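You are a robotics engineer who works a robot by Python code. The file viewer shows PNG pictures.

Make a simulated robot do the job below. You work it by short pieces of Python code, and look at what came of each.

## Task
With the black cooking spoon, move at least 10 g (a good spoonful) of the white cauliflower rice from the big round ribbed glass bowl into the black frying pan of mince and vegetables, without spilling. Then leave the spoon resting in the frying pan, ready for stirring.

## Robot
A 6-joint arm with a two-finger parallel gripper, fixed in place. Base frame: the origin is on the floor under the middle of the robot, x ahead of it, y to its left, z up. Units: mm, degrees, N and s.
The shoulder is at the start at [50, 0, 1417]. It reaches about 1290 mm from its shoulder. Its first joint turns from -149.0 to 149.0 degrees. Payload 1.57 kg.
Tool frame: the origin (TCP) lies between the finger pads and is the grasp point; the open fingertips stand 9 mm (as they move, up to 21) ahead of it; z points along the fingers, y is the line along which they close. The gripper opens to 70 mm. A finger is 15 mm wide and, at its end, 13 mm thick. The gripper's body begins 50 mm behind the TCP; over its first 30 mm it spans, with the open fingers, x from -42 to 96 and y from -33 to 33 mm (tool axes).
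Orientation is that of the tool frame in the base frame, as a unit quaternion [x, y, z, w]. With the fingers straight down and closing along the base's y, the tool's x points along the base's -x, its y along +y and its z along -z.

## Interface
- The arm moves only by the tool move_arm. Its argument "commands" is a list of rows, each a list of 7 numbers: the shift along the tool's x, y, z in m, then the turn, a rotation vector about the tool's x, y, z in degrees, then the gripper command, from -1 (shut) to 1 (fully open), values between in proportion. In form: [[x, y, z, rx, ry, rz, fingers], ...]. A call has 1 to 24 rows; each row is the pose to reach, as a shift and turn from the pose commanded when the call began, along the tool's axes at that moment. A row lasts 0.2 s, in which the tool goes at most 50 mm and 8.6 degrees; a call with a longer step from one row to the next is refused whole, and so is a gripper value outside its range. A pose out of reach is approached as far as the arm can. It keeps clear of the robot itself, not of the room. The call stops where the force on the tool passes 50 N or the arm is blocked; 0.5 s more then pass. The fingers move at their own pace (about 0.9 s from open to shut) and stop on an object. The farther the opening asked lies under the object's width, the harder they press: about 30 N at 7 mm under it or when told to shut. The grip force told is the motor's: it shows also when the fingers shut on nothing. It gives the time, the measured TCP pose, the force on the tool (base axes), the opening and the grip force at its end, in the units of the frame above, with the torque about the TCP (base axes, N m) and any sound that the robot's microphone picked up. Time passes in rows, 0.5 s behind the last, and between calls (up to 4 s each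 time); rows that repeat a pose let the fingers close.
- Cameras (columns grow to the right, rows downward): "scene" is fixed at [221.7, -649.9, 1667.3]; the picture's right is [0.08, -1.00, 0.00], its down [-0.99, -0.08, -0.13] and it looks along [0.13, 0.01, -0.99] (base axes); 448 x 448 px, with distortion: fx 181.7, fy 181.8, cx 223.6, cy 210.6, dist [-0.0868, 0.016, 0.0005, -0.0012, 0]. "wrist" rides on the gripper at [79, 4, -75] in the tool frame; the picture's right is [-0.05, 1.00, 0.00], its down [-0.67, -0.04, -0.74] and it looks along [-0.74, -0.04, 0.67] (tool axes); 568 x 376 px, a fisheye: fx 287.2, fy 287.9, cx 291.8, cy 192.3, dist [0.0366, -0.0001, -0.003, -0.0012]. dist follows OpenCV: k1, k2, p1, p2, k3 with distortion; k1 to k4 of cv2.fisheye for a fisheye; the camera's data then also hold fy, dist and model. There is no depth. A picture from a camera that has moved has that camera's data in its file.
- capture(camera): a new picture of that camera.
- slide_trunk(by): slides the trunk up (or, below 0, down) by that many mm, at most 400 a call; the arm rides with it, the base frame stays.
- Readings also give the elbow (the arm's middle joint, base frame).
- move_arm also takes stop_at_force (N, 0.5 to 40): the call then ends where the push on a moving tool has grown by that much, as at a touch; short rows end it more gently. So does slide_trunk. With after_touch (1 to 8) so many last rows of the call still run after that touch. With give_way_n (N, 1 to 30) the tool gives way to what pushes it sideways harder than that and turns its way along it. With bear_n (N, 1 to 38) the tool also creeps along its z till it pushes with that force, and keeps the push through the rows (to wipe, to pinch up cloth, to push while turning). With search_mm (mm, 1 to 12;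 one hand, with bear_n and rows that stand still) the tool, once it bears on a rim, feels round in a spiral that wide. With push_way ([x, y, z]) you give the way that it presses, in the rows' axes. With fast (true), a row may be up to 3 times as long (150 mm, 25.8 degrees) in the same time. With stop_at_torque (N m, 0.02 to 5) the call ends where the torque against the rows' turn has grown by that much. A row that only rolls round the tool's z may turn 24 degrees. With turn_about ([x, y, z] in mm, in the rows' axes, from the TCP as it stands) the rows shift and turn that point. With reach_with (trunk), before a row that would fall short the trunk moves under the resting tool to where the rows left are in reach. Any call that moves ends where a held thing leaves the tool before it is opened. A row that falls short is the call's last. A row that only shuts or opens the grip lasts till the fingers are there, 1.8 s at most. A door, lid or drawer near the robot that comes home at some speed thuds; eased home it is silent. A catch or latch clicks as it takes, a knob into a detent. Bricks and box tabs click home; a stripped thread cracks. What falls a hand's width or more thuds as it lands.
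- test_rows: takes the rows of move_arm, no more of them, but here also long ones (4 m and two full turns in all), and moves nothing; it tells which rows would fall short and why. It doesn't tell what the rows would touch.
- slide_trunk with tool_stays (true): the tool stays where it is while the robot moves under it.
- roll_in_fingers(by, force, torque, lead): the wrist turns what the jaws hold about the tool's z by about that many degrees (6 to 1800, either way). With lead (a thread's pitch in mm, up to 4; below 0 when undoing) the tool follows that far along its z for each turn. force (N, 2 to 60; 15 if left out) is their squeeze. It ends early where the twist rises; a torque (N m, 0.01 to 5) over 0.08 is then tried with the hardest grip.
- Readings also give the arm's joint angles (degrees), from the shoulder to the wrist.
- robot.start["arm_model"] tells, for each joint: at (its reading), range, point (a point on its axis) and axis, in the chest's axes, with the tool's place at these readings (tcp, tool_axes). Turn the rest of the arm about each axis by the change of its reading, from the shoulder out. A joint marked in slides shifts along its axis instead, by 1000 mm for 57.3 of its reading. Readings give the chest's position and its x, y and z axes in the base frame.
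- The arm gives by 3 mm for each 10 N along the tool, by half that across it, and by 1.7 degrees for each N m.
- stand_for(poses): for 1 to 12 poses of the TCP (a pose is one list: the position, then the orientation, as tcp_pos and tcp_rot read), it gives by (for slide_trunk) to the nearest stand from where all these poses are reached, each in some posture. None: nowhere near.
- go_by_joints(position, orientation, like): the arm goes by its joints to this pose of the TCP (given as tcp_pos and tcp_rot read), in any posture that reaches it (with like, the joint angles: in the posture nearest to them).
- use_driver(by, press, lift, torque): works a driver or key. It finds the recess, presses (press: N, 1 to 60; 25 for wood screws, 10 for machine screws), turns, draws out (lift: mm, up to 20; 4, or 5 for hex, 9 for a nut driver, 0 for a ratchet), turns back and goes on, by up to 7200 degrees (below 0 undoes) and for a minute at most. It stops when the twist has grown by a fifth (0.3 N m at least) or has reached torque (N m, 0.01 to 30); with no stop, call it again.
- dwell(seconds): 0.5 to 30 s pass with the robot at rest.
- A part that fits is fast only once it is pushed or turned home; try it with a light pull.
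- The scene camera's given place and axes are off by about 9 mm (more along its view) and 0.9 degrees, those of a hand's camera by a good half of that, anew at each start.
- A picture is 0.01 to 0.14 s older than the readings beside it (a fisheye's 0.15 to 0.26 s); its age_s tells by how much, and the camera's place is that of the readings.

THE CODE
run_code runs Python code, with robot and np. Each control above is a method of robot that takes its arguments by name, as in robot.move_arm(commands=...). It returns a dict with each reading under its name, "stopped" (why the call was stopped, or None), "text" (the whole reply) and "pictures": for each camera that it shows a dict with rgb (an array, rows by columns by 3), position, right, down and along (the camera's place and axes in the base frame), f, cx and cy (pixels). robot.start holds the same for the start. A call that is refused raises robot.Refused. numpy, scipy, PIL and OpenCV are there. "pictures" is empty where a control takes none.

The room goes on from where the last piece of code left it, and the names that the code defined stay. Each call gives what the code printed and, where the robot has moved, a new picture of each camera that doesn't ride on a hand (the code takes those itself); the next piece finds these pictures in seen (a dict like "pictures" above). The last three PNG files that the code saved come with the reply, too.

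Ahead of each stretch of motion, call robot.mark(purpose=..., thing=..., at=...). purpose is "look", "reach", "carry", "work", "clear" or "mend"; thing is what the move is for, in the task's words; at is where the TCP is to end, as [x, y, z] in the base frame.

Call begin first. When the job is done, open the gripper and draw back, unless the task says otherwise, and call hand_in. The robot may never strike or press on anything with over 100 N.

Request:
begin()

```text
The code runs in /workdir/runs/start0.
t: 0.0
tcp_pos: [468.3, -428.1, 1230.3]
tcp_rot: [0.0, 1.0, 0.0, 0.0]
contact_force: [-0.2, 0.8, -1.0]
wrist_torque: [-0.01, 0.02, -0.01]
opening: 69.6
grip_force: 0.0
joint angles: [45.7, 0.0, 4.0, 2.9, 0.0, -90.0, -45.7]
elbow: [399.3, -357.2, 1418.4]
trunk travel left (down, up): [-912.0, 58.0]
chest position: [-0.3, -0.2, 1417.8]
chest axes: [[1.0, 0.0002, 0.0], [-0.0002, 1.0, 0.0], [0.0, 0.0, 1.0]]
at 0 s; pictures: scene
```

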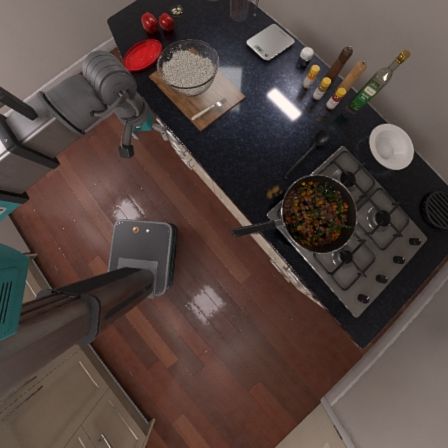

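```python
import cv2, json
from PIL import Image
s=robot.start
for k,v in s.items():
    if k!='pictures': print(k,v)
for k,v in s['pictures'].items():
    print(k,{a:(b if a!='rgb' else b.shape) for a,b in v.items()})
w=robot.capture(camera='wrist')
print(w['text'])
for k,v in w['pictures'].items():
    print(k,{a:(b if a!='rgb' else b.shape) for a,b in v.items()})
sc=s['pictures']['scene']
Image.fromarray(sc['rgb']).resize((1344,1344),Image.LANCZOS).save('scene.png')
Image.fromarray(w['pictures']['wrist']['rgb']).resize((1136,752),Image.LANCZOS).save('wrist.png')
```

```text
stopped None
text t: 0.0
tcp_pos: [468.3, -428.1, 1230.3]
tcp_rot: [0.0, 1.0, 0.0, 0.0]
contact_force: [-0.2, 0.8, -1.0]
wrist_torque: [-0.01, 0.02, -0.01]
opening: 69.6
grip_force: 0.0
joint angles: [45.7, 0.0, 4.0, 2.9, 0.0, -90.0, -45.7]
elbow: [399.3, -357.2, 1418.4]
trunk travel left (down, up): [-912.0, 58.0]
chest position: [-0.3, -0.2, 1417.8]
chest axes: [[1.0, 0.0002, 0.0], [-0.0002, 1.0, 0.0], [0.0, 0.0, 1.0]]
t 0.0
tcp_pos [468.3, -428.1, 1230.3]
tcp_rot [0.0, 1.0, 0.0, 0.0]
contact_force [-0.2, 0.8, -1.0]
wrist_torque [-0.01, 0.02, -0.01]
opening 69.6
grip_force 0.0
joint angles [45.7, 0.0, 4.0, 2.9, 0.0, -90.0, -45.7]
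elbow [399.3, -357.2, 1418.4]
trunk travel left (down, up) [-912.0, 58.0]
chest position [-0.3, -0.2, 1417.8]
chest axes [[1.0, 0.0002, 0.0], [-0.0002, 1.0, 0.0], [0.0, 0.0, 1.0]]
arm_model {'at': [45.68, 0.0, 3.97, 2.86, -0.01, -90.0, -45.69], 'range': [[-147.0, 147.0], [0.0, 0.0], [0.0, 18.0], [0.0, 18.0], [-164.0, 164.0], [-115.0, 115.0], [-172.0, 172.0]], 'point': [[50.0, 0.0, -109.8], [50.0, 0.0, 0.2], [349.8, -307.1, 0.2], [398.7, -357.1, 0.2], [398.7, -357.1, 0.2], [468.5, -428.6, 0.2], [468.5, -428.6, -64.8]], 'axis': [[0.0, 0.0, -1.0], [0.0, 0.0, 0.0], [0.6987, -0.7154, 0.0], [0.6987, -0.7154, 0.0], [0.6987, -0.7154, 0.0], [-0.7154, -0.6987, 0.0001], [0.0, -0.0001, -1.0]], 'slides': [False, False, True, True, False, False, False], 'tcp': [468.5, -428.6, -185.9], 'tool_axes': [[-1.0, -0.0002, 0.0], [-0.0002, 1.0, -0.0001], [0.0, -0.0001, -1.0]]}
scene {'position': array([ 221.7, -649.9, 1667.3]), 'right': array([ 0.084 , -0.9965,  0.    ]), 'down': array([-0.9875, -0.0832, -0.1341]), 'along': array([ 0.1336,  0.0113, -0.991 ]), 'f': 181.7, 'cx': 223.6, 'cy': 210.6, 'fy': 181.8, 'dist': array([-0.0868,  0.016 ,  0.0005, -0.0012,  0.    ]), 'model': 'radial', 'age_s': 0.084, 'rgb': (448, 448, 3)}
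wrist {'position': array([ 389.6, -423.5, 1306. ]), 'right': array([ 5.120e-02,  9.987e-01, -3.000e-04]), 'down': array([ 0.6651, -0.0339,  0.746 ]), 'along': array([ 0.745 , -0.0384, -0.6659]), 'f': 287.2, 'cx': 291.8, 'cy': 192.3, 'fy': 287.9, 'dist': array([ 0.0366, -0.0001, -0.003 , -0.0012]), 'model': 'fisheye', 'age_s': 0.239, 'rgb': (376, 568, 3)}
taken
wrist {'position': array([ 389.6, -423.5, 1306. ]), 'right': array([ 5.120e-02,  9.987e-01, -3.000e-04]), 'down': array([ 0.6651, -0.0339,  0.746 ]), 'along': array([ 0.745 , -0.0384, -0.6659]), 'f': 287.2, 'cx': 291.8, 'cy': 192.3, 'fy': 287.9, 'dist': array([ 0.0366, -0.0001, -0.003 , -0.0012]), 'model': 'fisheye', 'age_s': 0.239, 'rgb': (376, 568, 3)}
at 0 s; pictures: scene.png, wrist.png
```

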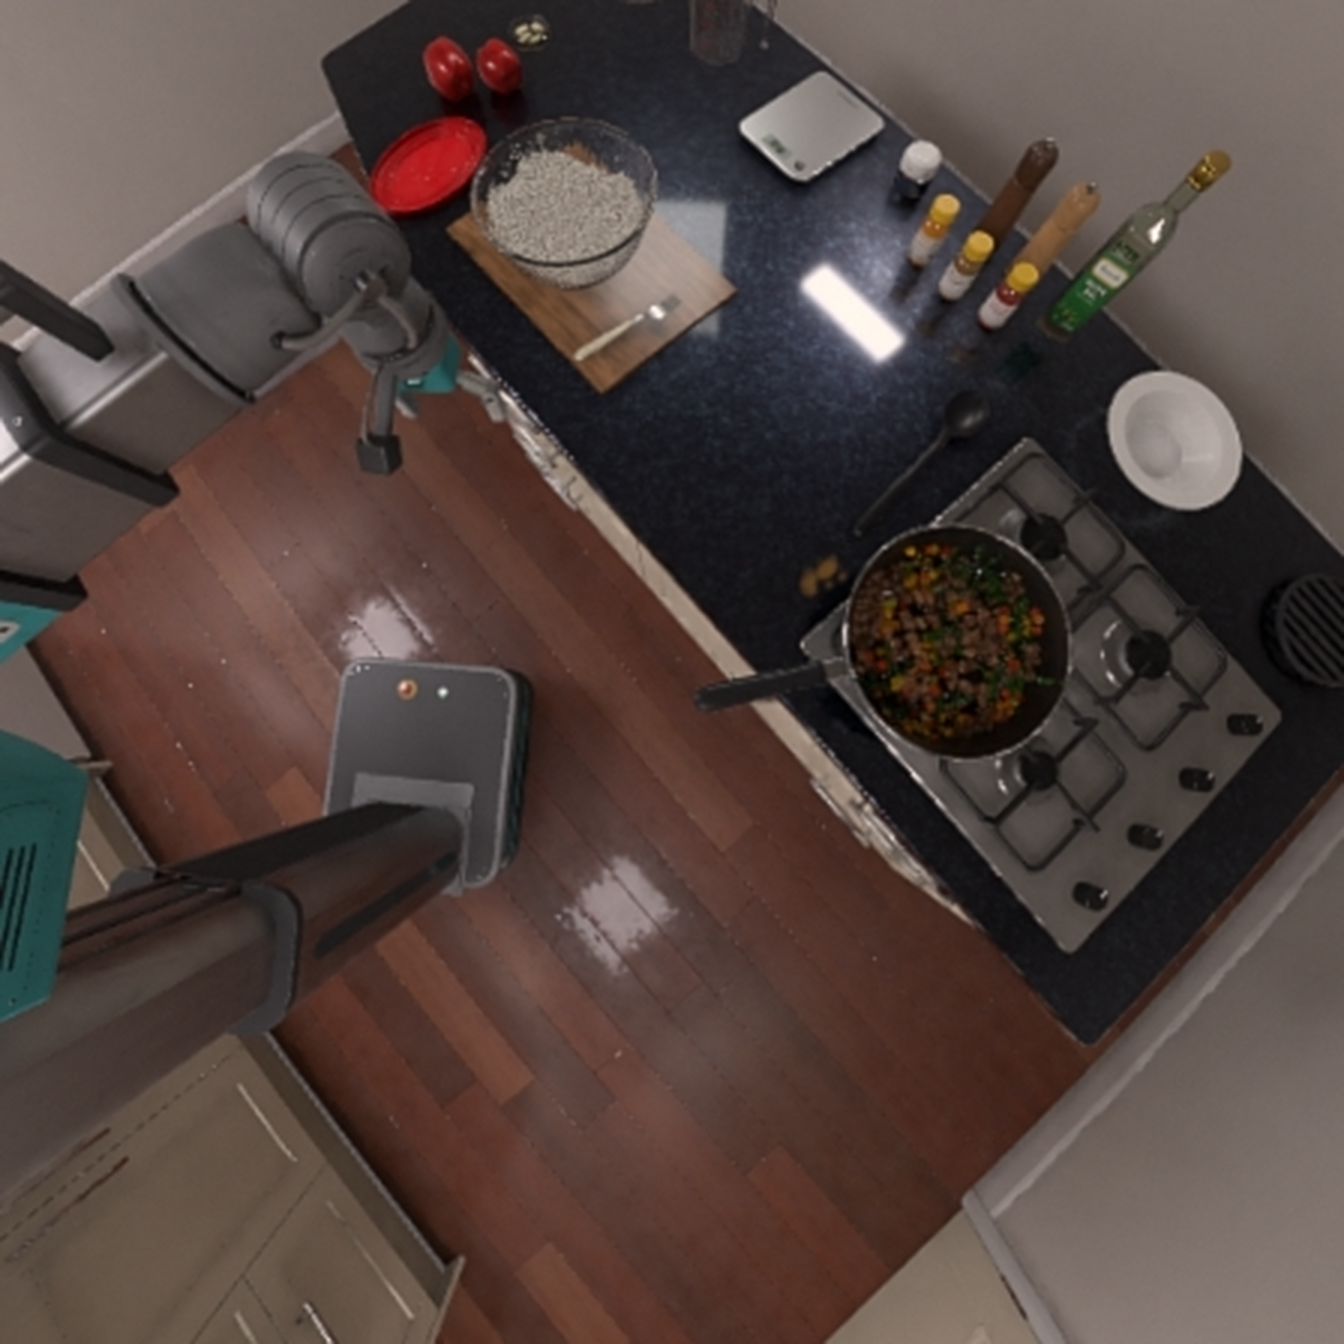

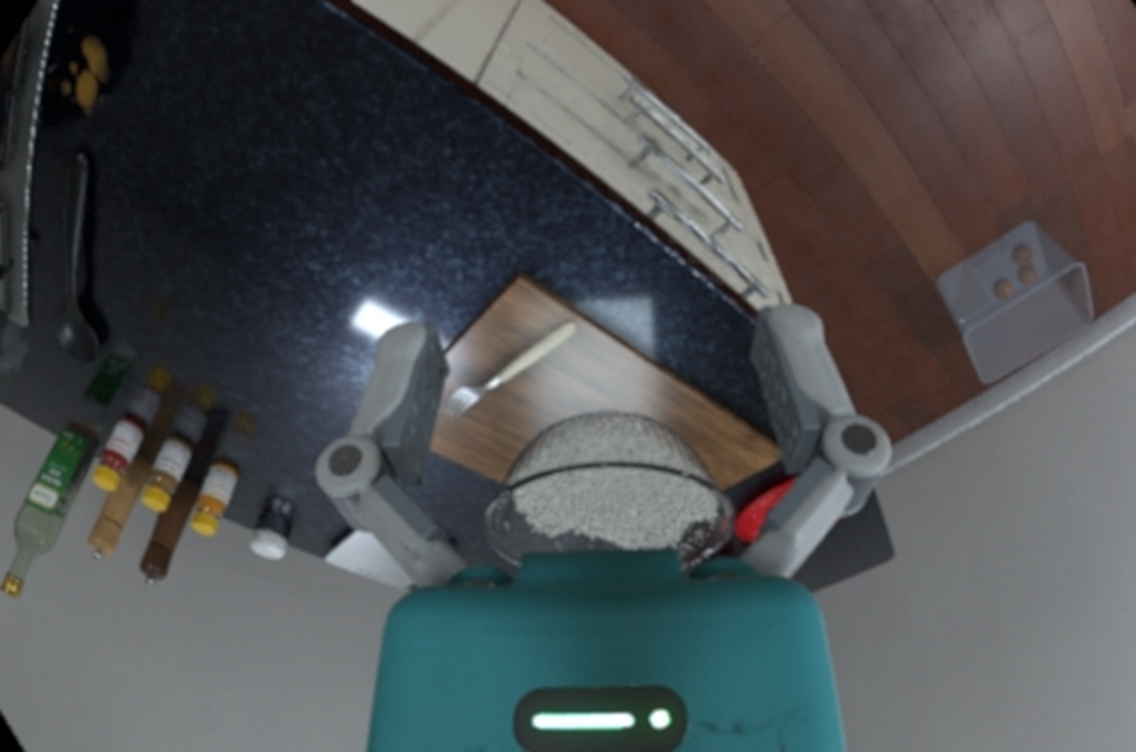

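```python
from scipy.spatial.transform import Rotation as Rot, Slerp
from scipy.optimize import least_squares
np.set_printoptions(precision=2,suppress=True)
def K(c): return np.array([[c['f'],0,c['cx']],[0,c['fy'],c['cy']],[0,0,1.]])
def Rc(c): return np.array([c['right'],c['down'],c['along']]).T
def ray(c,uv):
    p=np.array(uv,float).reshape(-1,1,2)
    if c['model']=='fisheye':
        xd=(p[0,0,0]-c['cx'])/c['f'];yd=(p[0,0,1]-c['cy'])/c['fy'];td=np.hypot(xd,yd);t=td
        k=c['dist']
        for i in range(30): t=td/(1+k[0]*t**2+k[1]*t**4+k[2]*t**6+k[3]*t**8)
        d=np.array([np.sin(t)*xd/td,np.sin(t)*yd/td,np.cos(t)])
    else:
        n=cv2.undistortPointsIter(p,K(c),np.array(c['dist']),None,None,(3,100,1e-9)).ravel()
        d=np.array([n[0],n[1],1])
    d=Rc(c)@d
    return np.array(c['position'],float),d/np.linalg.norm(d)
def proj(c,P):
    P=np.array(P,float).reshape(-1,3)
    q=(P-c['position'])@Rc(c)
    if c['model']=='fisheye':
        r=np.hypot(q[:,0],q[:,1]);t=np.arctan2(r,q[:,2]);k=c['dist']
        td=t*(1+k[0]*t**2+k[1]*t**4+k[2]*t**6+k[3]*t**8)
        return np.c_[c['cx']+c['f']*td*q[:,0]/r,c['cy']+c['fy']*td*q[:,1]/r]
    return cv2.projectPoints(q,np.zeros(3),np.zeros(3),K(c),np.array(c['dist']))[0].reshape(-1,2)
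def onz(c,uv,z):
    o,d=ray(c,uv);return o+d*(z-o[2])/d[2]
def tri(*obs):
    A=np.zeros((3,3));b=np.zeros(3);rs=[ray(c,uv) for c,uv in obs]
    for o,d in rs:
        M=np.eye(3)-np.outer(d,d);A+=M;b+=M@o
    P=np.linalg.solve(A,b)
    return P,[round(float(np.linalg.norm(np.cross(P-o,d))),1) for o,d in rs]
def crop(c,x0,y0,x1,y1,name,k=None,gamma=1.0,pts=None,grid=10):
    im=c['rgb'][y0:y1,x0:x1].astype(float)/255
    im=(np.clip(im,0,1)**gamma*255).astype(np.uint8)
    if k is None: k=max(1,int(1100/max(x1-x0,y1-y0)))
    im=cv2.resize(im,None,fx=k,fy=k,interpolation=cv2.INTER_CUBIC)
    if grid:
        for x in range((x0//grid+1)*grid,x1,grid):
            X=int((x-x0+.5)*k);cv2.line(im,(X,0),(X,8),(0,255,255),1)
            if x%(2*grid)==0: cv2.putText(im,str(x),(X-12,22),0,.4,(0,255,255),1)
        for y in range((y0//grid+1)*grid,y1,grid):
            Y=int((y-y0+.5)*k);cv2.line(im,(0,Y),(8,Y),(0,255,255),1)
            if y%(2*grid)==0: cv2.putText(im,str(y),(10,Y+4),0,.4,(0,255,255),1)
    if pts is not None:
        for u,v in pts:
            if np.isfinite(u) and abs(u)<5000 and abs(v)<5000: cv2.circle(im,(int((u-x0+.5)*k),int((v-y0+.5)*k)),2,(255,0,255),-1)
    Image.fromarray(im).save(name);return k
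w0=w['pictures']['wrist'];sc0=sc
print(crop(sc0,140,30,260,140,'a.png'))
print(crop(sc0,260,115,370,260,'b.png',gamma=.6))
print(crop(w0,190,120,410,300,'c.png'))
print(robot.test_rows(commands=[[0,0,0.2,0,0,0,1]])['text'])
```

```text
9
7
5
would fall short: row 1 (row 1: the arm can't take that pose from this posture; short by 199.0 mm and 0.0 degrees; the last pose is in reach with the trunk moved by -200.0 mm; with reach_with the robot looks for a place from which the rows are in reach)
at 0 s; pictures: scene, a.png, b.png, c.png
```

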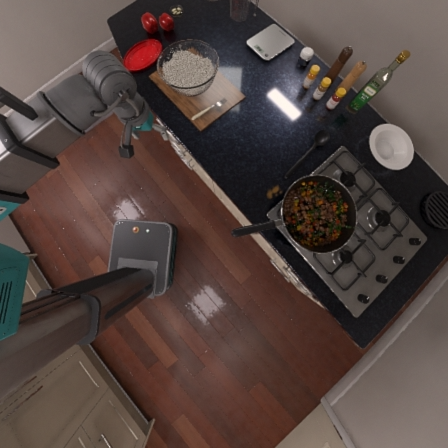

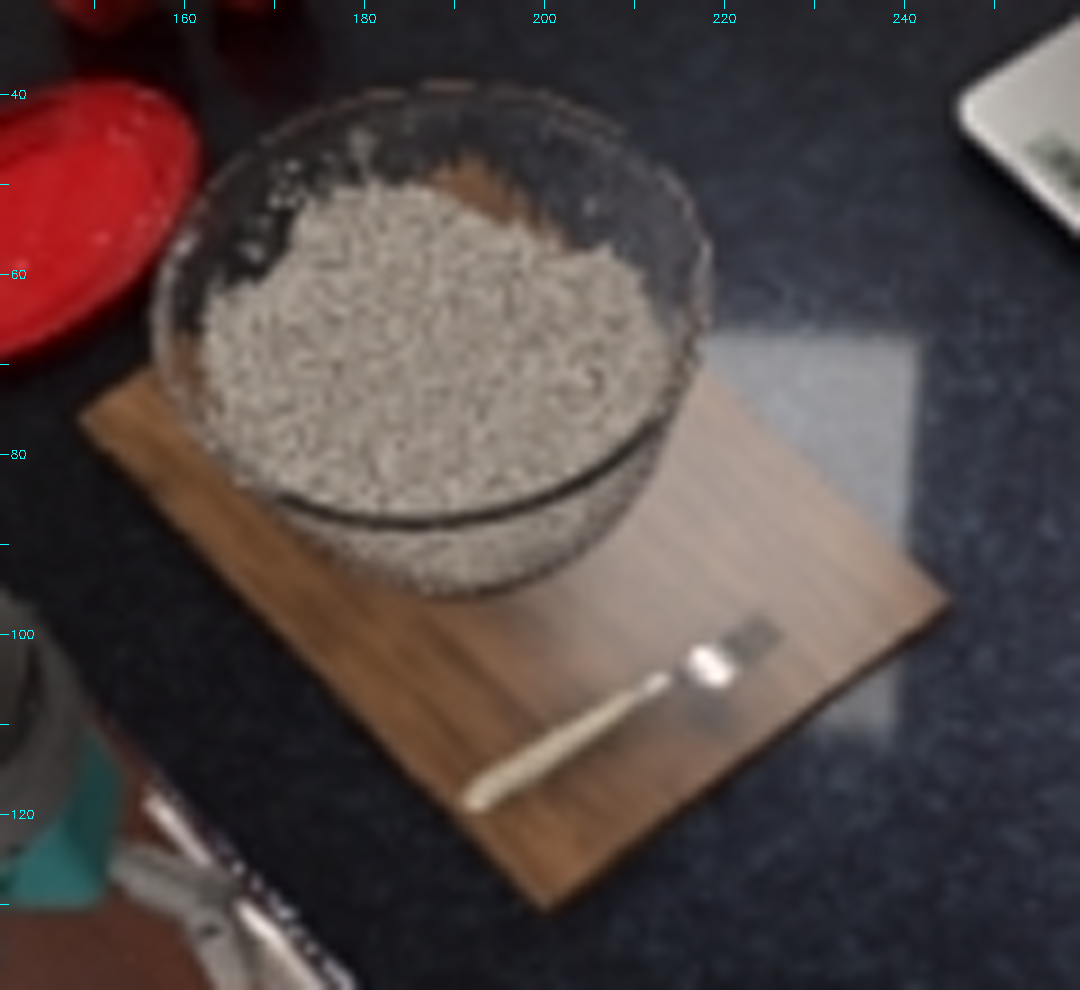

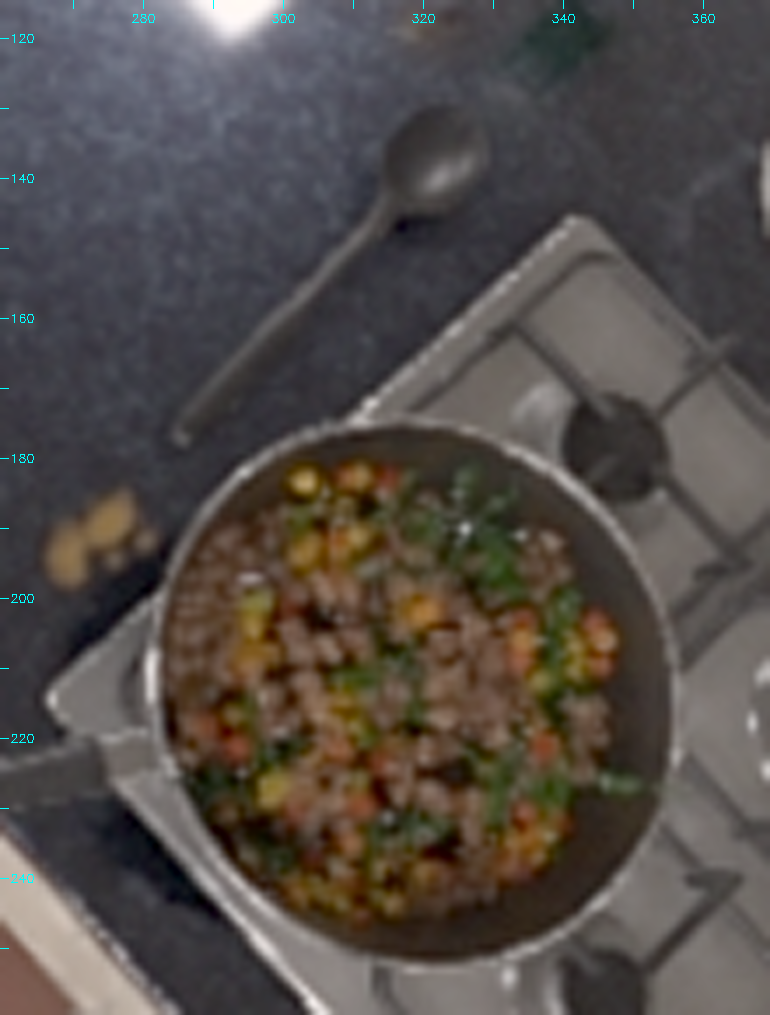

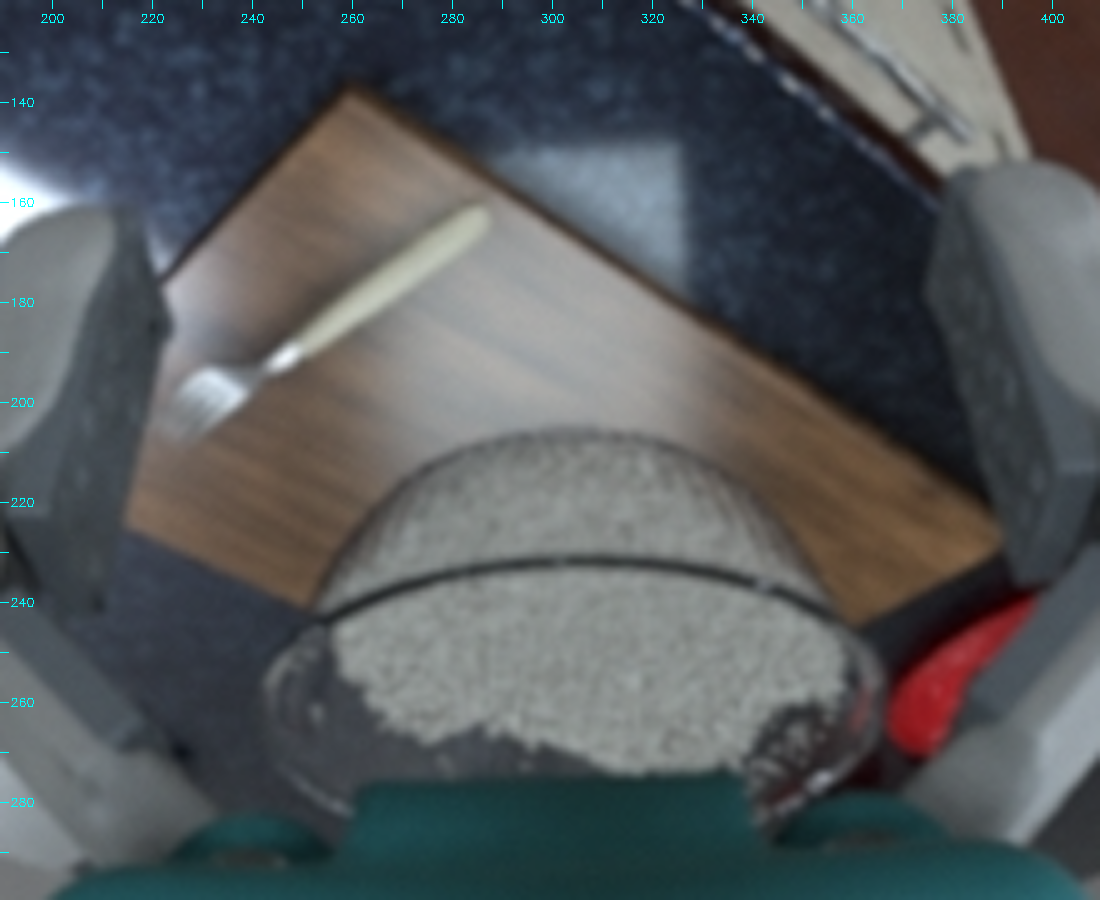

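```python
for dz in [0.005,0.01,0.02,0.03,0.04,0.05,0.06,0.08,-0.02,-0.05]:
    print(dz,robot.test_rows(commands=[[0,0,dz,0,0,0,1]])['text'])
print(robot.test_rows(commands=[[0,0,0.005*i,0,0,0,1] for i in range(1,25)])['text'])
def cp(x0,y0,k,X,Y): return (x0+X/k-.5,y0+Y/k-.5)
print('board corner',tri((sc0,cp(140,30,9,548,908)),(w0,cp(190,120,5,350,88))))
print('fork end',tri((sc0,cp(140,30,9,468,803)),(w0,cp(190,120,5,488,212))))
print(crop(w0,0,0,140,200,'c.png',gamma=.55))
```

```text
0.005 would fall short: row 1 (row 1: the arm can't take that pose from this posture; short by 5.0 mm and 0.0 degrees; no clear posture reaches the last pose from here; with reach_with the robot looks for a place from which the rows are in reach)
0.01 would fall short: row 1 (row 1: the arm can't take that pose from this posture; short by 10.0 mm and 0.0 degrees; no clear posture reaches the last pose from here; with reach_with the robot looks for a place from which the rows are in reach)
0.02 would fall short: row 1 (row 1: the arm can't take that pose from this posture; short by 20.0 mm and 0.0 degrees; no clear posture reaches the last pose from here; with reach_with the robot looks for a place from which the rows are in reach)
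0.03 would fall short: row 1 (row 1: the arm can't take that pose from this posture; short by 29.0 mm and 0.0 degrees; no clear posture reaches the last pose from here; with reach_with the robot looks for a place from which the rows are in reach)
0.04 would fall short: row 1 (row 1: the arm can't take that pose from this posture; short by 39.0 mm and 0.0 degrees; no clear posture reaches the last pose from here; with reach_with the robot looks for a place from which the rows are in reach)
0.05 would fall short: row 1 (row 1: the arm can't take that pose from this posture; short by 49.0 mm and 0.0 degrees; the last pose is in reach with the trunk moved by -50.0 mm; with reach_with the robot looks for a place from which the rows are in reach)
0.06 would fall short: row 1 (row 1: the arm can't take that pose from this posture; short by 59.0 mm and 0.0 degrees; no clear posture reaches the last pose from here; with reach_with the robot looks for a place from which the rows are in reach)
0.08 would fall short: row 1 (row 1: the arm can't take that pose from this posture; short by 79.0 mm and 0.0 degrees; no clear posture reaches the last pose from here; with reach_with the robot looks for a place from which the rows are in reach)
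-0.02 would fall short: row 1 (row 1: the arm can't take that pose from this posture; short by 20.0 mm and 0.0 degrees; no clear posture reaches the last pose from here; with reach_with the robot looks for a place from which the rows are in reach)
-0.05 would fall short: row 1 (row 1: the arm can't take that pose from this posture; short by 51.0 mm and 0.0 degrees; the last pose is in reach with the trunk moved by 50.0 mm; with reach_with the robot looks for a place from which the rows are in reach)
would fall short: row 1, 2, 3, 4, 5, 6, 7, 8, 9, 10, 11, 12, 13, 14, 15, 16, 17, 18, 19, 20, 21, 22, 23, 24 (row 1: the arm can't take that pose from this posture; short by 5.0 mm and 0.0 degrees; no clear posture reaches the last pose from here; with reach_with the robot looks for a place from which the rows are in reach)
board corner (array([ 700.  , -499.37,  887.82]), [3.3, 3.3])
fork end (array([ 748.64, -452.92,  903.47]), [4.2, 4.2])
5
at 0 s; pictures: scene, c.png
```

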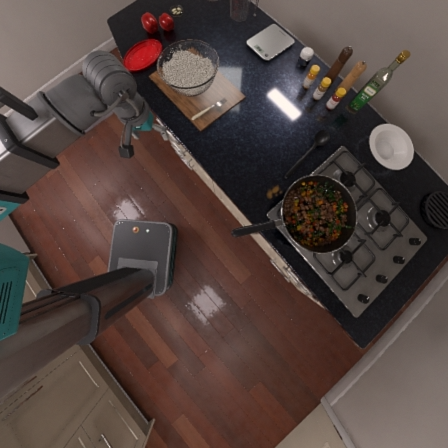

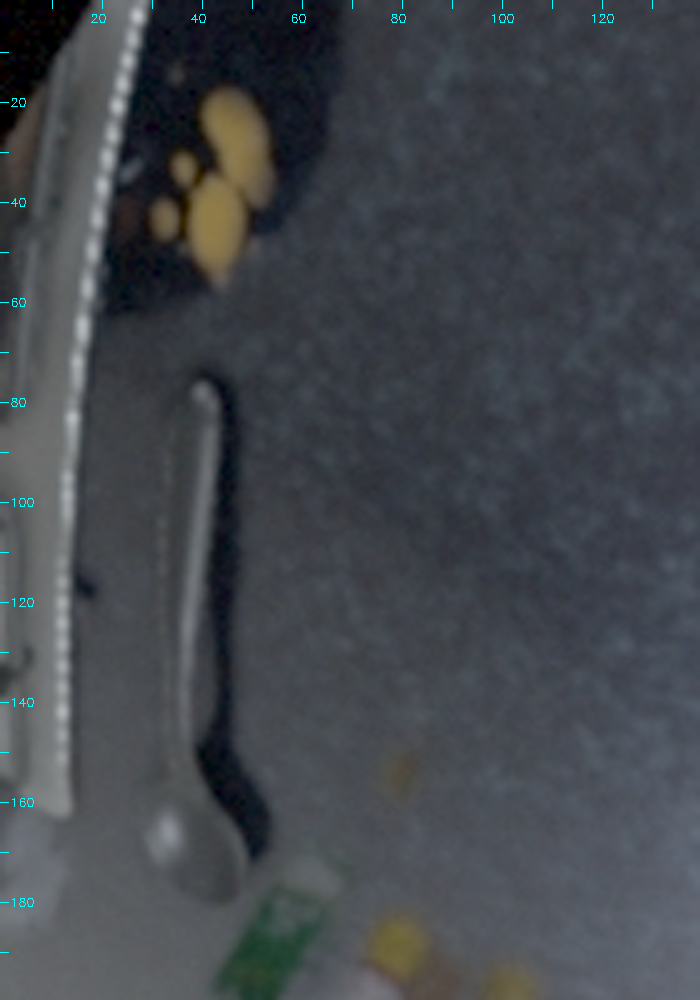

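```python
print('spoon end',tri((sc0,cp(260,115,7,180,438)),(w0,cp(0,0,5,203,388))))
print('spoon tip',tri((sc0,cp(260,115,7,466,110)),(w0,cp(0,0,5,215,903))))
print('spot1',tri((sc0,cp(260,115,7,110,518)),(w0,cp(0,0,5,217,225))))
print('spot2',tri((sc0,cp(260,115,7,145,541)),(w0,cp(0,0,5,165,218))))
print('spot3',tri((sc0,cp(260,115,7,114,558)),(w0,cp(0,0,5,184,168))))
print('hob corner',tri((sc0,cp(260,115,7,578,218)),(w0,cp(0,0,5,66,812))))
# bowl rim
bs=[cp(140,30,9,*p) for p in [(158,310),(180,240),(240,165),(330,110),(450,85),(560,100),(620,130),(680,190),(708,260),(695,350),(650,425),(560,490),(420,522),(330,512),(280,495),(200,420)]]
bw=[cp(190,120,5,*p) for p in [(268,705),(285,655),(330,618),(420,583),(560,560),(680,568),(770,587),(850,635),(880,690),(860,750),(820,783),(290,770),(335,805)]]
def fitcircle(obs,x0):
    def f(p):
        r=[]
        for c,pts in obs:
            for uv in pts:
                P=onz(c,uv,p[2]);r.append(np.hypot(*(P[:2]-p[:2]))-p[3])
        return r
    s=least_squares(f,x0);return s.x,np.std(s.fun)
print(fitcircle([(sc0,bs),(w0,bw)],[900,-430,1000,120]))
ps=[cp(260,115,7,*p) for p in [(152,680),(165,590),(200,520),(250,468),(320,432),(400,422),(480,435),(570,485),(640,570),(676,690),(665,800),(610,895),(530,948),(430,965),(330,945),(240,885),(178,790)]]
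for z in [940,960,980,1000]:
    P=np.array([onz(sc0,uv,z) for uv in ps])
    s=least_squares(lambda p:np.hypot(*(P[:,:2]-p[:2]).T)-p[2],[300,-1000,140]);print(z,s.x,np.std(s.fun))
for nm,uv in dict(end=cp(260,115,7,180,438),neck=cp(260,115,7,388,205),tip=cp(260,115,7,466,110),l=cp(260,115,7,392,135),r=cp(260,115,7,473,188),edge1=(470/3,360/3),edge2=(980/3,925/3),wall1=(780/3,20/3),wall2=(1340/3,540/3)).items():
    print(nm,onz(sc0,uv,885))
```

```text
spoon end (array([ 505.23, -905.86,  886.62]), [2.7, 2.7])
spoon tip (array([  761.04, -1099.27,   894.96]), [5.2, 5.2])
spot1 (array([ 448.13, -862.69,  884.97]), [2.5, 2.5])
spot2 (array([ 436.22, -886.04,  885.38]), [3.7, 3.7])
spot3 (array([ 422.62, -866.32,  885.67]), [3.0, 3.0])
hob corner (array([  692.31, -1181.85,   888.63]), [4.1, 4.1])
(array([ 944.09, -430.34, 1020.85,  132.33]), np.float64(3.6449146096387253))
940 [  345.26 -1039.34   163.33] 0.7184916274491905
960 [  341.87 -1028.63   158.84] 0.698733848611046
980 [  338.47 -1017.92   154.35] 0.6789760697728964
1000 [  335.07 -1007.21   149.86] 0.6592182909347547
end [ 502.96 -905.84  885.  ]
neck [  682.57 -1046.57   885.  ]
tip [  761.76 -1104.56   885.  ]
l [  735.65 -1050.43   885.  ]
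r [  702.69 -1107.65   885.  ]
edge1 [ 739.78 -282.39  885.  ]
edge2 [  -53.96 -1114.24   885.  ]
wall1 [1536.09 -753.28  885.  ]
wall2 [  576.81 -1746.44   885.  ]
at 0 s; pictures: none, as the robot has not moved
```

```python
LW=186.1
cur=dict(robot.start)
def upd(r,show=True):
    global cur
    cur=r
    if show: print({k:r.get(k) for k in ['t','stopped','tcp_pos','tcp_rot','contact_force','wrist_torque','opening','grip_force','joint angles','chest position']}); 
    for l in r['text'].splitlines():
        if not any(l.startswith(k) for k in ['t:','tcp_','contact_f','wrist_t','opening','grip_f','joint a','elbow','trunk t','chest']): print('  >>',l)
    return r
def pose(r=None):
    r=r or cur
    return np.array(r['tcp_pos'],float),Rot.from_quat(r['tcp_rot'])
def wristc(r=None):
    p,R=pose(r);return p-R.apply([0,0,LW])
RD=Rot.from_quat([0,1,0,0])
def toolR(head,fwd,roll=0):
    # head: heading of tool -x ; fwd: fingers lean forward by this
    return Rot.from_euler('z',head,degrees=True)*Rot.from_euler('y',-fwd,degrees=True)*RD
def gcmd(mm): return float(np.clip(2*mm/70-1,-1,1))
def mkrows(Ws,Rs,gs):
    p0,R0=pose();W0=wristc();rows=[]
    for W,R,g in zip(Ws,Rs,gs):
        p=np.array([W[0],W[1],W0[2]])+R.apply([0,0,LW])
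        rows.append([*(R0.inv().apply(p-p0)/1000),*(R0.inv()*R).as_rotvec(degrees=True),g])
    return [[float(x) for x in r] for r in rows]
def steps(rows):
    a=np.vstack([np.zeros(7),rows]);d=np.linalg.norm(np.diff(a[:,:3],axis=0),axis=1)*1000
    Rr=Rot.from_rotvec(a[:,3:6],degrees=True);t=np.degrees((Rr[:-1].inv()*Rr[1:]).magnitude())
    return round(d.max(),1),round(t.max(),1)
def ease(n): return (1-np.cos(np.pi*np.arange(1,n+1)/n))/2
def line(W1,R1,g0,g1,n):
    p0,R0=pose();W0=wristc();u=ease(n);sl=Slerp([0,1],Rot.concatenate([R0,R1]))
    return mkrows([W0[:2]+(np.array(W1[:2])-W0[:2])*x for x in u],[sl(min(x,1)) for x in u],[g0+(g1-g0)*x for x in u])
E=np.array([503,-906.]);hd=-37.5;dv=np.array([np.cos(np.radians(hd)),np.sin(np.radians(hd))])
TH0=18
G=E+dv*112
R1=toolR(hd,TH0);W1=np.array([*G,0])-R1.apply([0,0,LW])
rows=line(W1,R1,gcmd(46),gcmd(46),20)
print(steps(rows));t=robot.test_rows(commands=rows)['text'];print(t)
if 'fall short' not in t:
    robot.mark(purpose='reach',thing='black cooking spoon',at=[float(G[0]),float(G[1]),908])
    upd(robot.move_arm(commands=rows))
    w1=robot.capture(camera='wrist')['pictures']['wrist']
    upd(robot.slide_trunk(by=-215))
    w2=robot.capture(camera='wrist')['pictures']['wrist']
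    crop(w1,0,0,568,376,'a.png',k=2,gamma=.7,grid=20);crop(w2,0,0,568,376,'b.png',k=2,gamma=.7,grid=20)
```

```text
(np.float64(43.9), np.float64(3.2))
would fall short: row 16, 17 (row 16: the arm can't take that pose from this posture; short by 20.0 mm and 1.0 degrees; another posture of the arm reaches the last pose; with reach_with the robot looks for a place from which the rows are in reach)
at 0 s; pictures: scene
```

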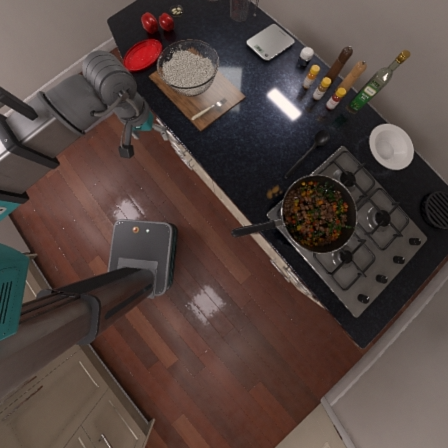

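```python
def ik(W,R):
    d=np.array(W[:2])-[50,0];rad=np.linalg.norm(d);a=np.arctan2(d[1],d[0])
    ax=np.array([np.cos(a),np.sin(a),0]);lf=np.array([-np.sin(a),np.cos(a),0]);z=R.apply([0,0,1])
    pitch=-np.degrees(np.arccos(z@ax));roll=np.degrees(np.arctan2(z@lf,-z[2]))
    yl=Rot.from_rotvec(ax*np.radians(roll)).apply(lf);y=R.apply([0,1,0])
    j7=np.degrees(np.arctan2(np.cross(yl,y)@z,yl@y))
    return np.array([-np.degrees(a),rad,roll,pitch,j7])
print(ik(wristc(),pose()[1]),ik(W1,R1))
for n in [18,20,22,24]:
    rows=line(W1,R1,gcmd(46),gcmd(46),n)
    print(n,steps(rows),robot.test_rows(commands=rows)['text'])
rows=line(W1,R1,gcmd(46),gcmd(46),20)
for i in range(13,20): print(i+1,robot.test_rows(commands=[rows[i]])['text'])
```

```text
[ 45.66 598.54   0.   -90.   -45.66] [  62.15 1062.21    7.72  -73.69  -25.76]
18 (np.float64(48.8), np.float64(3.6)) would fall short: row 16 (row 16: the arm can't take that pose from this posture; short by 11.0 mm and 1.0 degrees; another posture of the arm reaches the last pose; with reach_with the robot looks for a place from which the rows are in reach)
20 (np.float64(43.9), np.float64(3.2)) would fall short: row 16, 17 (row 16: the arm can't take that pose from this posture; short by 20.0 mm and 1.0 degrees; another posture of the arm reaches the last pose; with reach_with the robot looks for a place from which the rows are in reach)
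22 (np.float64(40.0), np.float64(2.9)) would fall short: row 16, 17, 18 (row 16: the arm can't take that pose from this posture; short by 22.0 mm and 2.0 degrees; another posture of the arm reaches the last pose; with reach_with the robot looks for a place from which the rows are in reach)
24 (np.float64(36.7), np.float64(2.7)) would fall short: row 16, 17, 18 (row 16: the arm can't take that pose from this posture; short by 23.0 mm and 2.0 degrees; another posture of the arm reaches the last pose; with reach_with the robot looks for a place from which the rows are in reach)
14 every row is in reach
15 every row is in reach
16 every row is in reach
17 every row is in reach
18 every row is in reach
19 every row is in reach
20 every row is in reach
at 0 s; pictures: scene
```

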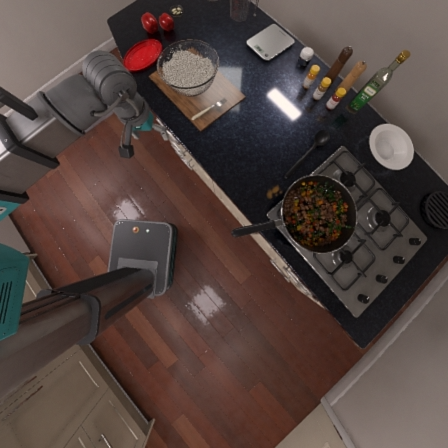

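```python
rows=line(W1,R1,gcmd(46),gcmd(46),24)
print('first17',robot.test_rows(commands=rows[:17])['text'])
print('from 5',robot.test_rows(commands=rows[4:])['text'])
print('from 9',robot.test_rows(commands=rows[9:])['text'])
rows=line(wristc()+[0,-150,0],pose()[1],1,1,24)
print('other',robot.test_rows(commands=rows)['text'])
def trap(n,a=3):
    v=np.ones(n)
    for i in range(a): v[i]=v[n-1-i]=np.sin(np.pi/2*(i+.5)/a)**1.3
    return np.cumsum(v)/v.sum()
def line(W1,R1,g0,g1,n,u=None):
    p0,R0=pose();W0=wristc();u=ease(n) if u is None else u;sl=Slerp([0,1],Rot.concatenate([R0,R1]))
    return mkrows([W0[:2]+(np.array(W1[:2])-W0[:2])*x for x in u],[sl(min(x,1)) for x in u],[g0+(g1-g0)*x for x in u])
rows=line(W1,R1,gcmd(46),gcmd(46),15,trap(15,4))
print(steps(rows),robot.test_rows(commands=rows)['text'])
```

```text
first17 would fall short: row 16, 17 (row 16: the arm can't take that pose from this posture; short by 23.0 mm and 2.0 degrees; another posture of the arm reaches the last pose; with reach_with the robot looks for a place from which the rows are in reach)
from 5 would fall short: row 15 (row 15: the arm can't take that pose from this posture; short by 13.0 mm and 1.0 degrees; another posture of the arm reaches the last pose; with reach_with the robot looks for a place from which the rows are in reach)
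from 9 every row is in reach
other every row is in reach
(np.float64(48.4), np.float64(3.5)) every row is in reach
at 0 s; pictures: scene
```

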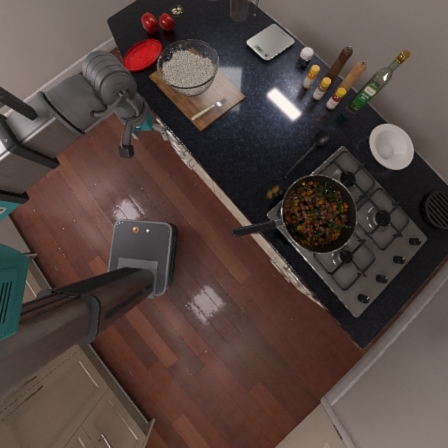

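```python
robot.mark(purpose='reach',thing='black cooking spoon',at=[float(G[0]),float(G[1]),908])
upd(robot.move_arm(commands=rows))
w1=robot.capture(camera='wrist')['pictures']['wrist']
print(wristc(),W1)
if np.linalg.norm(wristc()[:2]-W1[:2])<10:
    upd(robot.slide_trunk(by=-215))
    w2=robot.capture(camera='wrist')['pictures']['wrist']
    crop(w2,0,0,568,376,'b.png',k=2,gamma=.7,grid=20)
crop(w1,0,0,568,376,'a.png',k=2,gamma=.7,grid=20)
```

```text
{'t': 1.7, 'stopped': None, 'tcp_pos': [512.5, -615.9, 1231.7], 'tcp_rot': [0.114, 0.992, -0.017, 0.053], 'contact_force': [1.1, -0.8, 0.2], 'wrist_torque': [-0.03, -0.01, 0.03], 'opening': 45.5, 'grip_force': 0.1, 'joint angles': [53.9, 0.0, 8.4, 7.3, 3.1, -84.4, -41.0], 'chest position': [0.2, 1.2, 1417.3]}
  >> out of reach, approached as far as the arm can: row 6 (row 6: the arm can't take that pose from this posture; short by 13.0 mm and 1.0 degrees)
  >> joints allow a turn about the tool's z of: [210.0, -130.0]
[ 493.66 -607.38 1416.65] [ 546.23 -939.17  176.99]
at 2 s; pictures: scene, a.png
```

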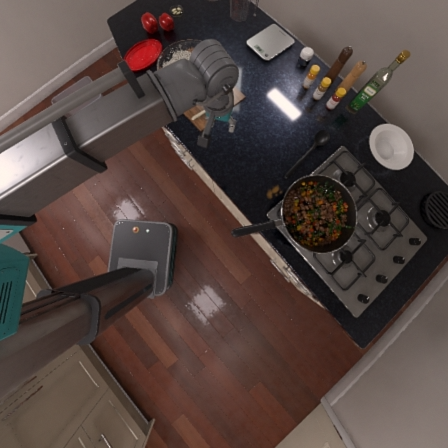

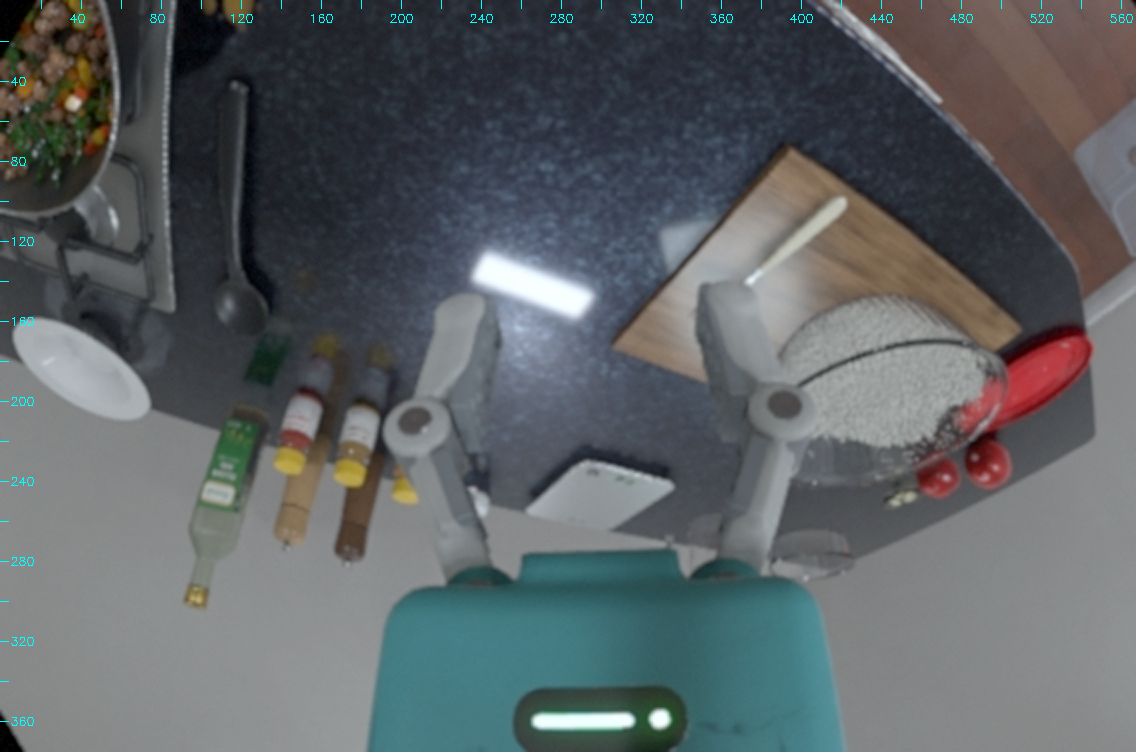

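```python
print(crop(w1,0,0,160,180,'a.png',gamma=.65))
print(crop(w1,370,120,530,260,'b.png',gamma=.9))
for n,a in [(12,3),(14,3),(15,3),(18,3),(24,3)]:
    rows=line(W1,R1,gcmd(46),gcmd(46),n,trap(n,a))
    print(n,steps(rows),robot.test_rows(commands=rows)['text'])
```

```text
6
6
12 (np.float64(38.7), np.float64(2.8)) would fall short: row 11, 12 (row 11: the arm is stretched; short by 12.0 mm and 1.0 degrees; no clear posture reaches the last pose from here; with reach_with the robot looks for a place from which the rows are in reach)
14 (np.float64(32.0), np.float64(2.3)) would fall short: row 12, 13, 14 (row 12: the arm can't take that pose from this posture; short by 32.0 mm and 2.0 degrees; no clear posture reaches the last pose from here; with reach_with the robot looks for a place from which the rows are in reach)
15 (np.float64(29.5), np.float64(2.1)) would fall short: row 12, 13, 14, 15 (row 12: the arm can't take that pose from this posture; short by 30.0 mm and 2.0 degrees; no clear posture reaches the last pose from here; with reach_with the robot looks for a place from which the rows are in reach)
18 (np.float64(23.8), np.float64(1.7)) would fall short: row 12, 13, 14, 15, 16, 17, 18 (row 12: the arm can't take that pose from this posture; short by 25.0 mm and 2.0 degrees; no clear posture reaches the last pose from here; with reach_with the robot looks for a place from which the rows are in reach)
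24 (np.float64(17.2), np.float64(1.2)) would fall short: row 12, 13, 14, 15, 16, 17, 18, 19, 20, 21, 22, 23, 24 (row 12: the arm can't take that pose from this posture; short by 18.0 mm and 1.0 degrees; no clear posture reaches the last pose from here; with reach_with the robot looks for a place from which the rows are in reach)
at 2 s; pictures: scene, a.png, b.png
```

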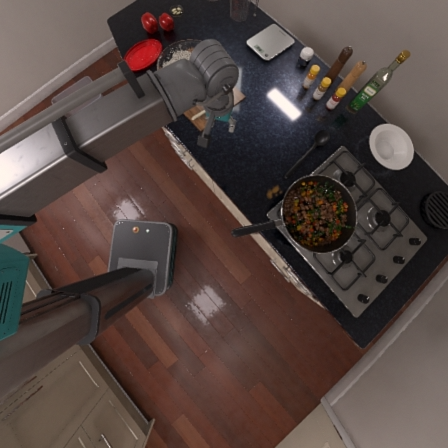

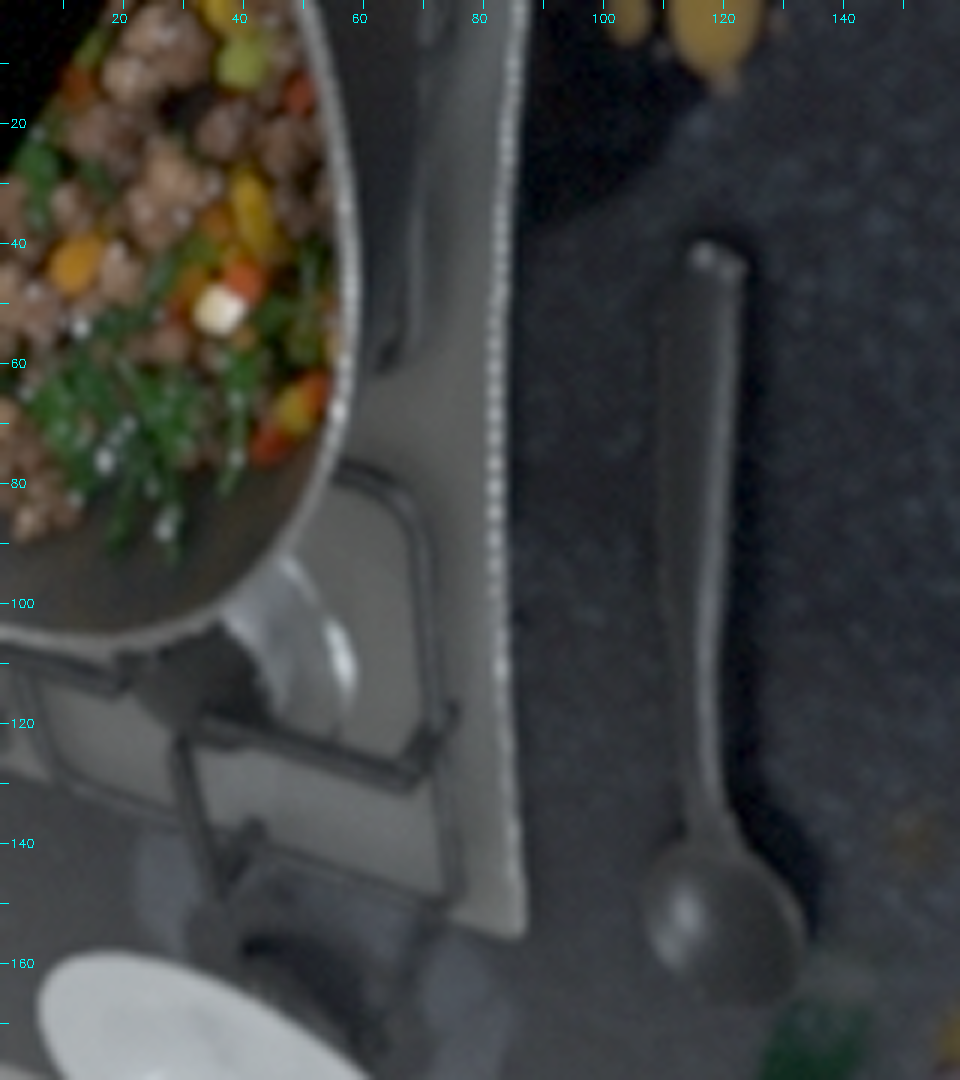

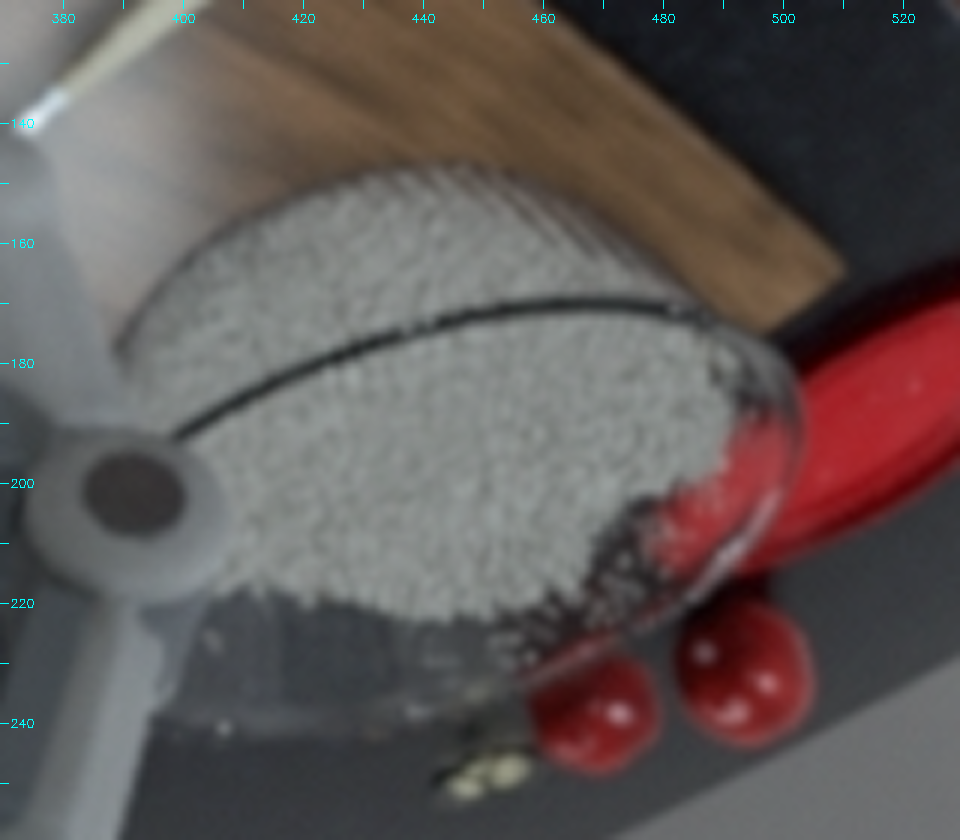

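```python
import re
def short(row):
    t=robot.test_rows(commands=[[float(x) for x in row]])['text']
    m=re.search(r'short by ([\d.]+) mm and ([\d.]+)',t)
    return (float(m.group(1)),float(m.group(2))) if m else (0,0)
p0,R0=pose()
for d in [(0,0),(0,-300),(300,0),(0,300),(-300,0)]:
    print(d,[short([*(R0.inv().apply([d[0],d[1],dz])/1000),0,0,0,0.3]) for dz in (-10,-5,-3,-2,-1,0,1,2,3,5,10)])
print(robot.test_rows(commands=[[0,0,0,0,0,0,.3]]))
pw=[cp(0,0,6,*p) for p in [(308,10),(330,110),(346,210),(352,310),(338,415),(310,500),(265,570),(205,615),(140,637),(70,640),(10,632)]]
print('pan',fitcircle([(sc0,ps),(w1,pw)],[340,-1018,980,150]))
bw1=[cp(370,120,6,*p) for p in [(180,435),(260,385),(360,345),(480,315),(580,303),(680,312),(750,340),(795,400),(790,480),(735,555),(660,618),(550,672),(420,715),(300,730),(225,728)]]
print('bowl',fitcircle([(w0,bw),(w1,bw1)],[900,-430,1000,120]),fitcircle([(sc0,bs),(w0,bw),(w1,bw1)],[900,-430,1000,120]))
print('corner',tri((w1,(394,72)),(w0,cp(190,120,5,350,88))),tri((w1,(423,100)),(w0,cp(190,120,5,488,212))))
print('spoon end',tri((w1,cp(0,0,6,712,252)),(w0,cp(0,0,5,203,388))),tri((sc0,cp(260,115,7,180,438)),(w1,cp(0,0,6,712,252)),(w0,cp(0,0,5,203,388))))
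print('carrot',tri((sc0,cp(260,115,7,420,610)),(w1,cp(0,0,6,76,264))))
```

```text
(0, 0) [(9.0, 0.0), (4.0, 0.0), (0, 0), (0, 0), (0, 0), (0, 0), (0, 0), (3.0, 0.0), (4.0, 0.0), (6.0, 0.0), (11.0, 0.0)]
(0, -300) [(169.0, 0.0), (96.0, 0.0), (0, 0), (0, 0), (0, 0), (212.0, 0.0), (236.0, 0.0), (246.0, 0.0), (246.0, 0.0), (263.0, 0.0), (268.0, 0.0)]
(300, 0) [(182.0, 0.0), (108.0, 0.0), (0, 0), (0, 0), (0, 0), (0, 0), (212.0, 0.0), (237.0, 0.0), (237.0, 0.0), (257.0, 0.0), (268.0, 0.0)]
(0, 300) [(182.0, 0.0), (89.0, 0.0), (0, 0), (0, 0), (0, 0), (0, 0), (213.0, 0.0), (236.0, 0.0), (247.0, 0.0), (258.0, 0.0), (268.0, 0.0)]
(-300, 0) [(182.0, 0.0), (96.0, 0.0), (0, 0), (0, 0), (0, 0), (213.0, 0.0), (225.0, 0.0), (236.0, 0.0), (247.0, 0.0), (257.0, 0.0), (268.0, 0.0)]
{'stopped': None, 'text': 'every row is in reach', 'every row is in reach': '', 'pictures': {}}
pan (array([  335.77, -1001.32,  1012.68,   148.63]), np.float64(2.936670263887646))
bowl (array([ 963.93, -426.54, 1010.9 ,  136.33]), np.float64(1.6776135423049061)) (array([ 945.91, -430.61, 1019.74,  132.24]), np.float64(3.1128991032755615))
corner (array([ 704.38, -499.62,  883.73]), [2.2, 2.2]) (array([ 761.49, -451.73,  895.02]), [0.2, 0.2])
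spoon end (array([ 510.45, -924.84,  871.78]), [1.8, 1.8]) (array([ 504.85, -906.65,  889.23]), [3.7, 4.0, 3.1])
carrot (array([  388.77, -1025.91,   966.43]), [4.1, 4.1])
at 2 s; pictures: scene
```

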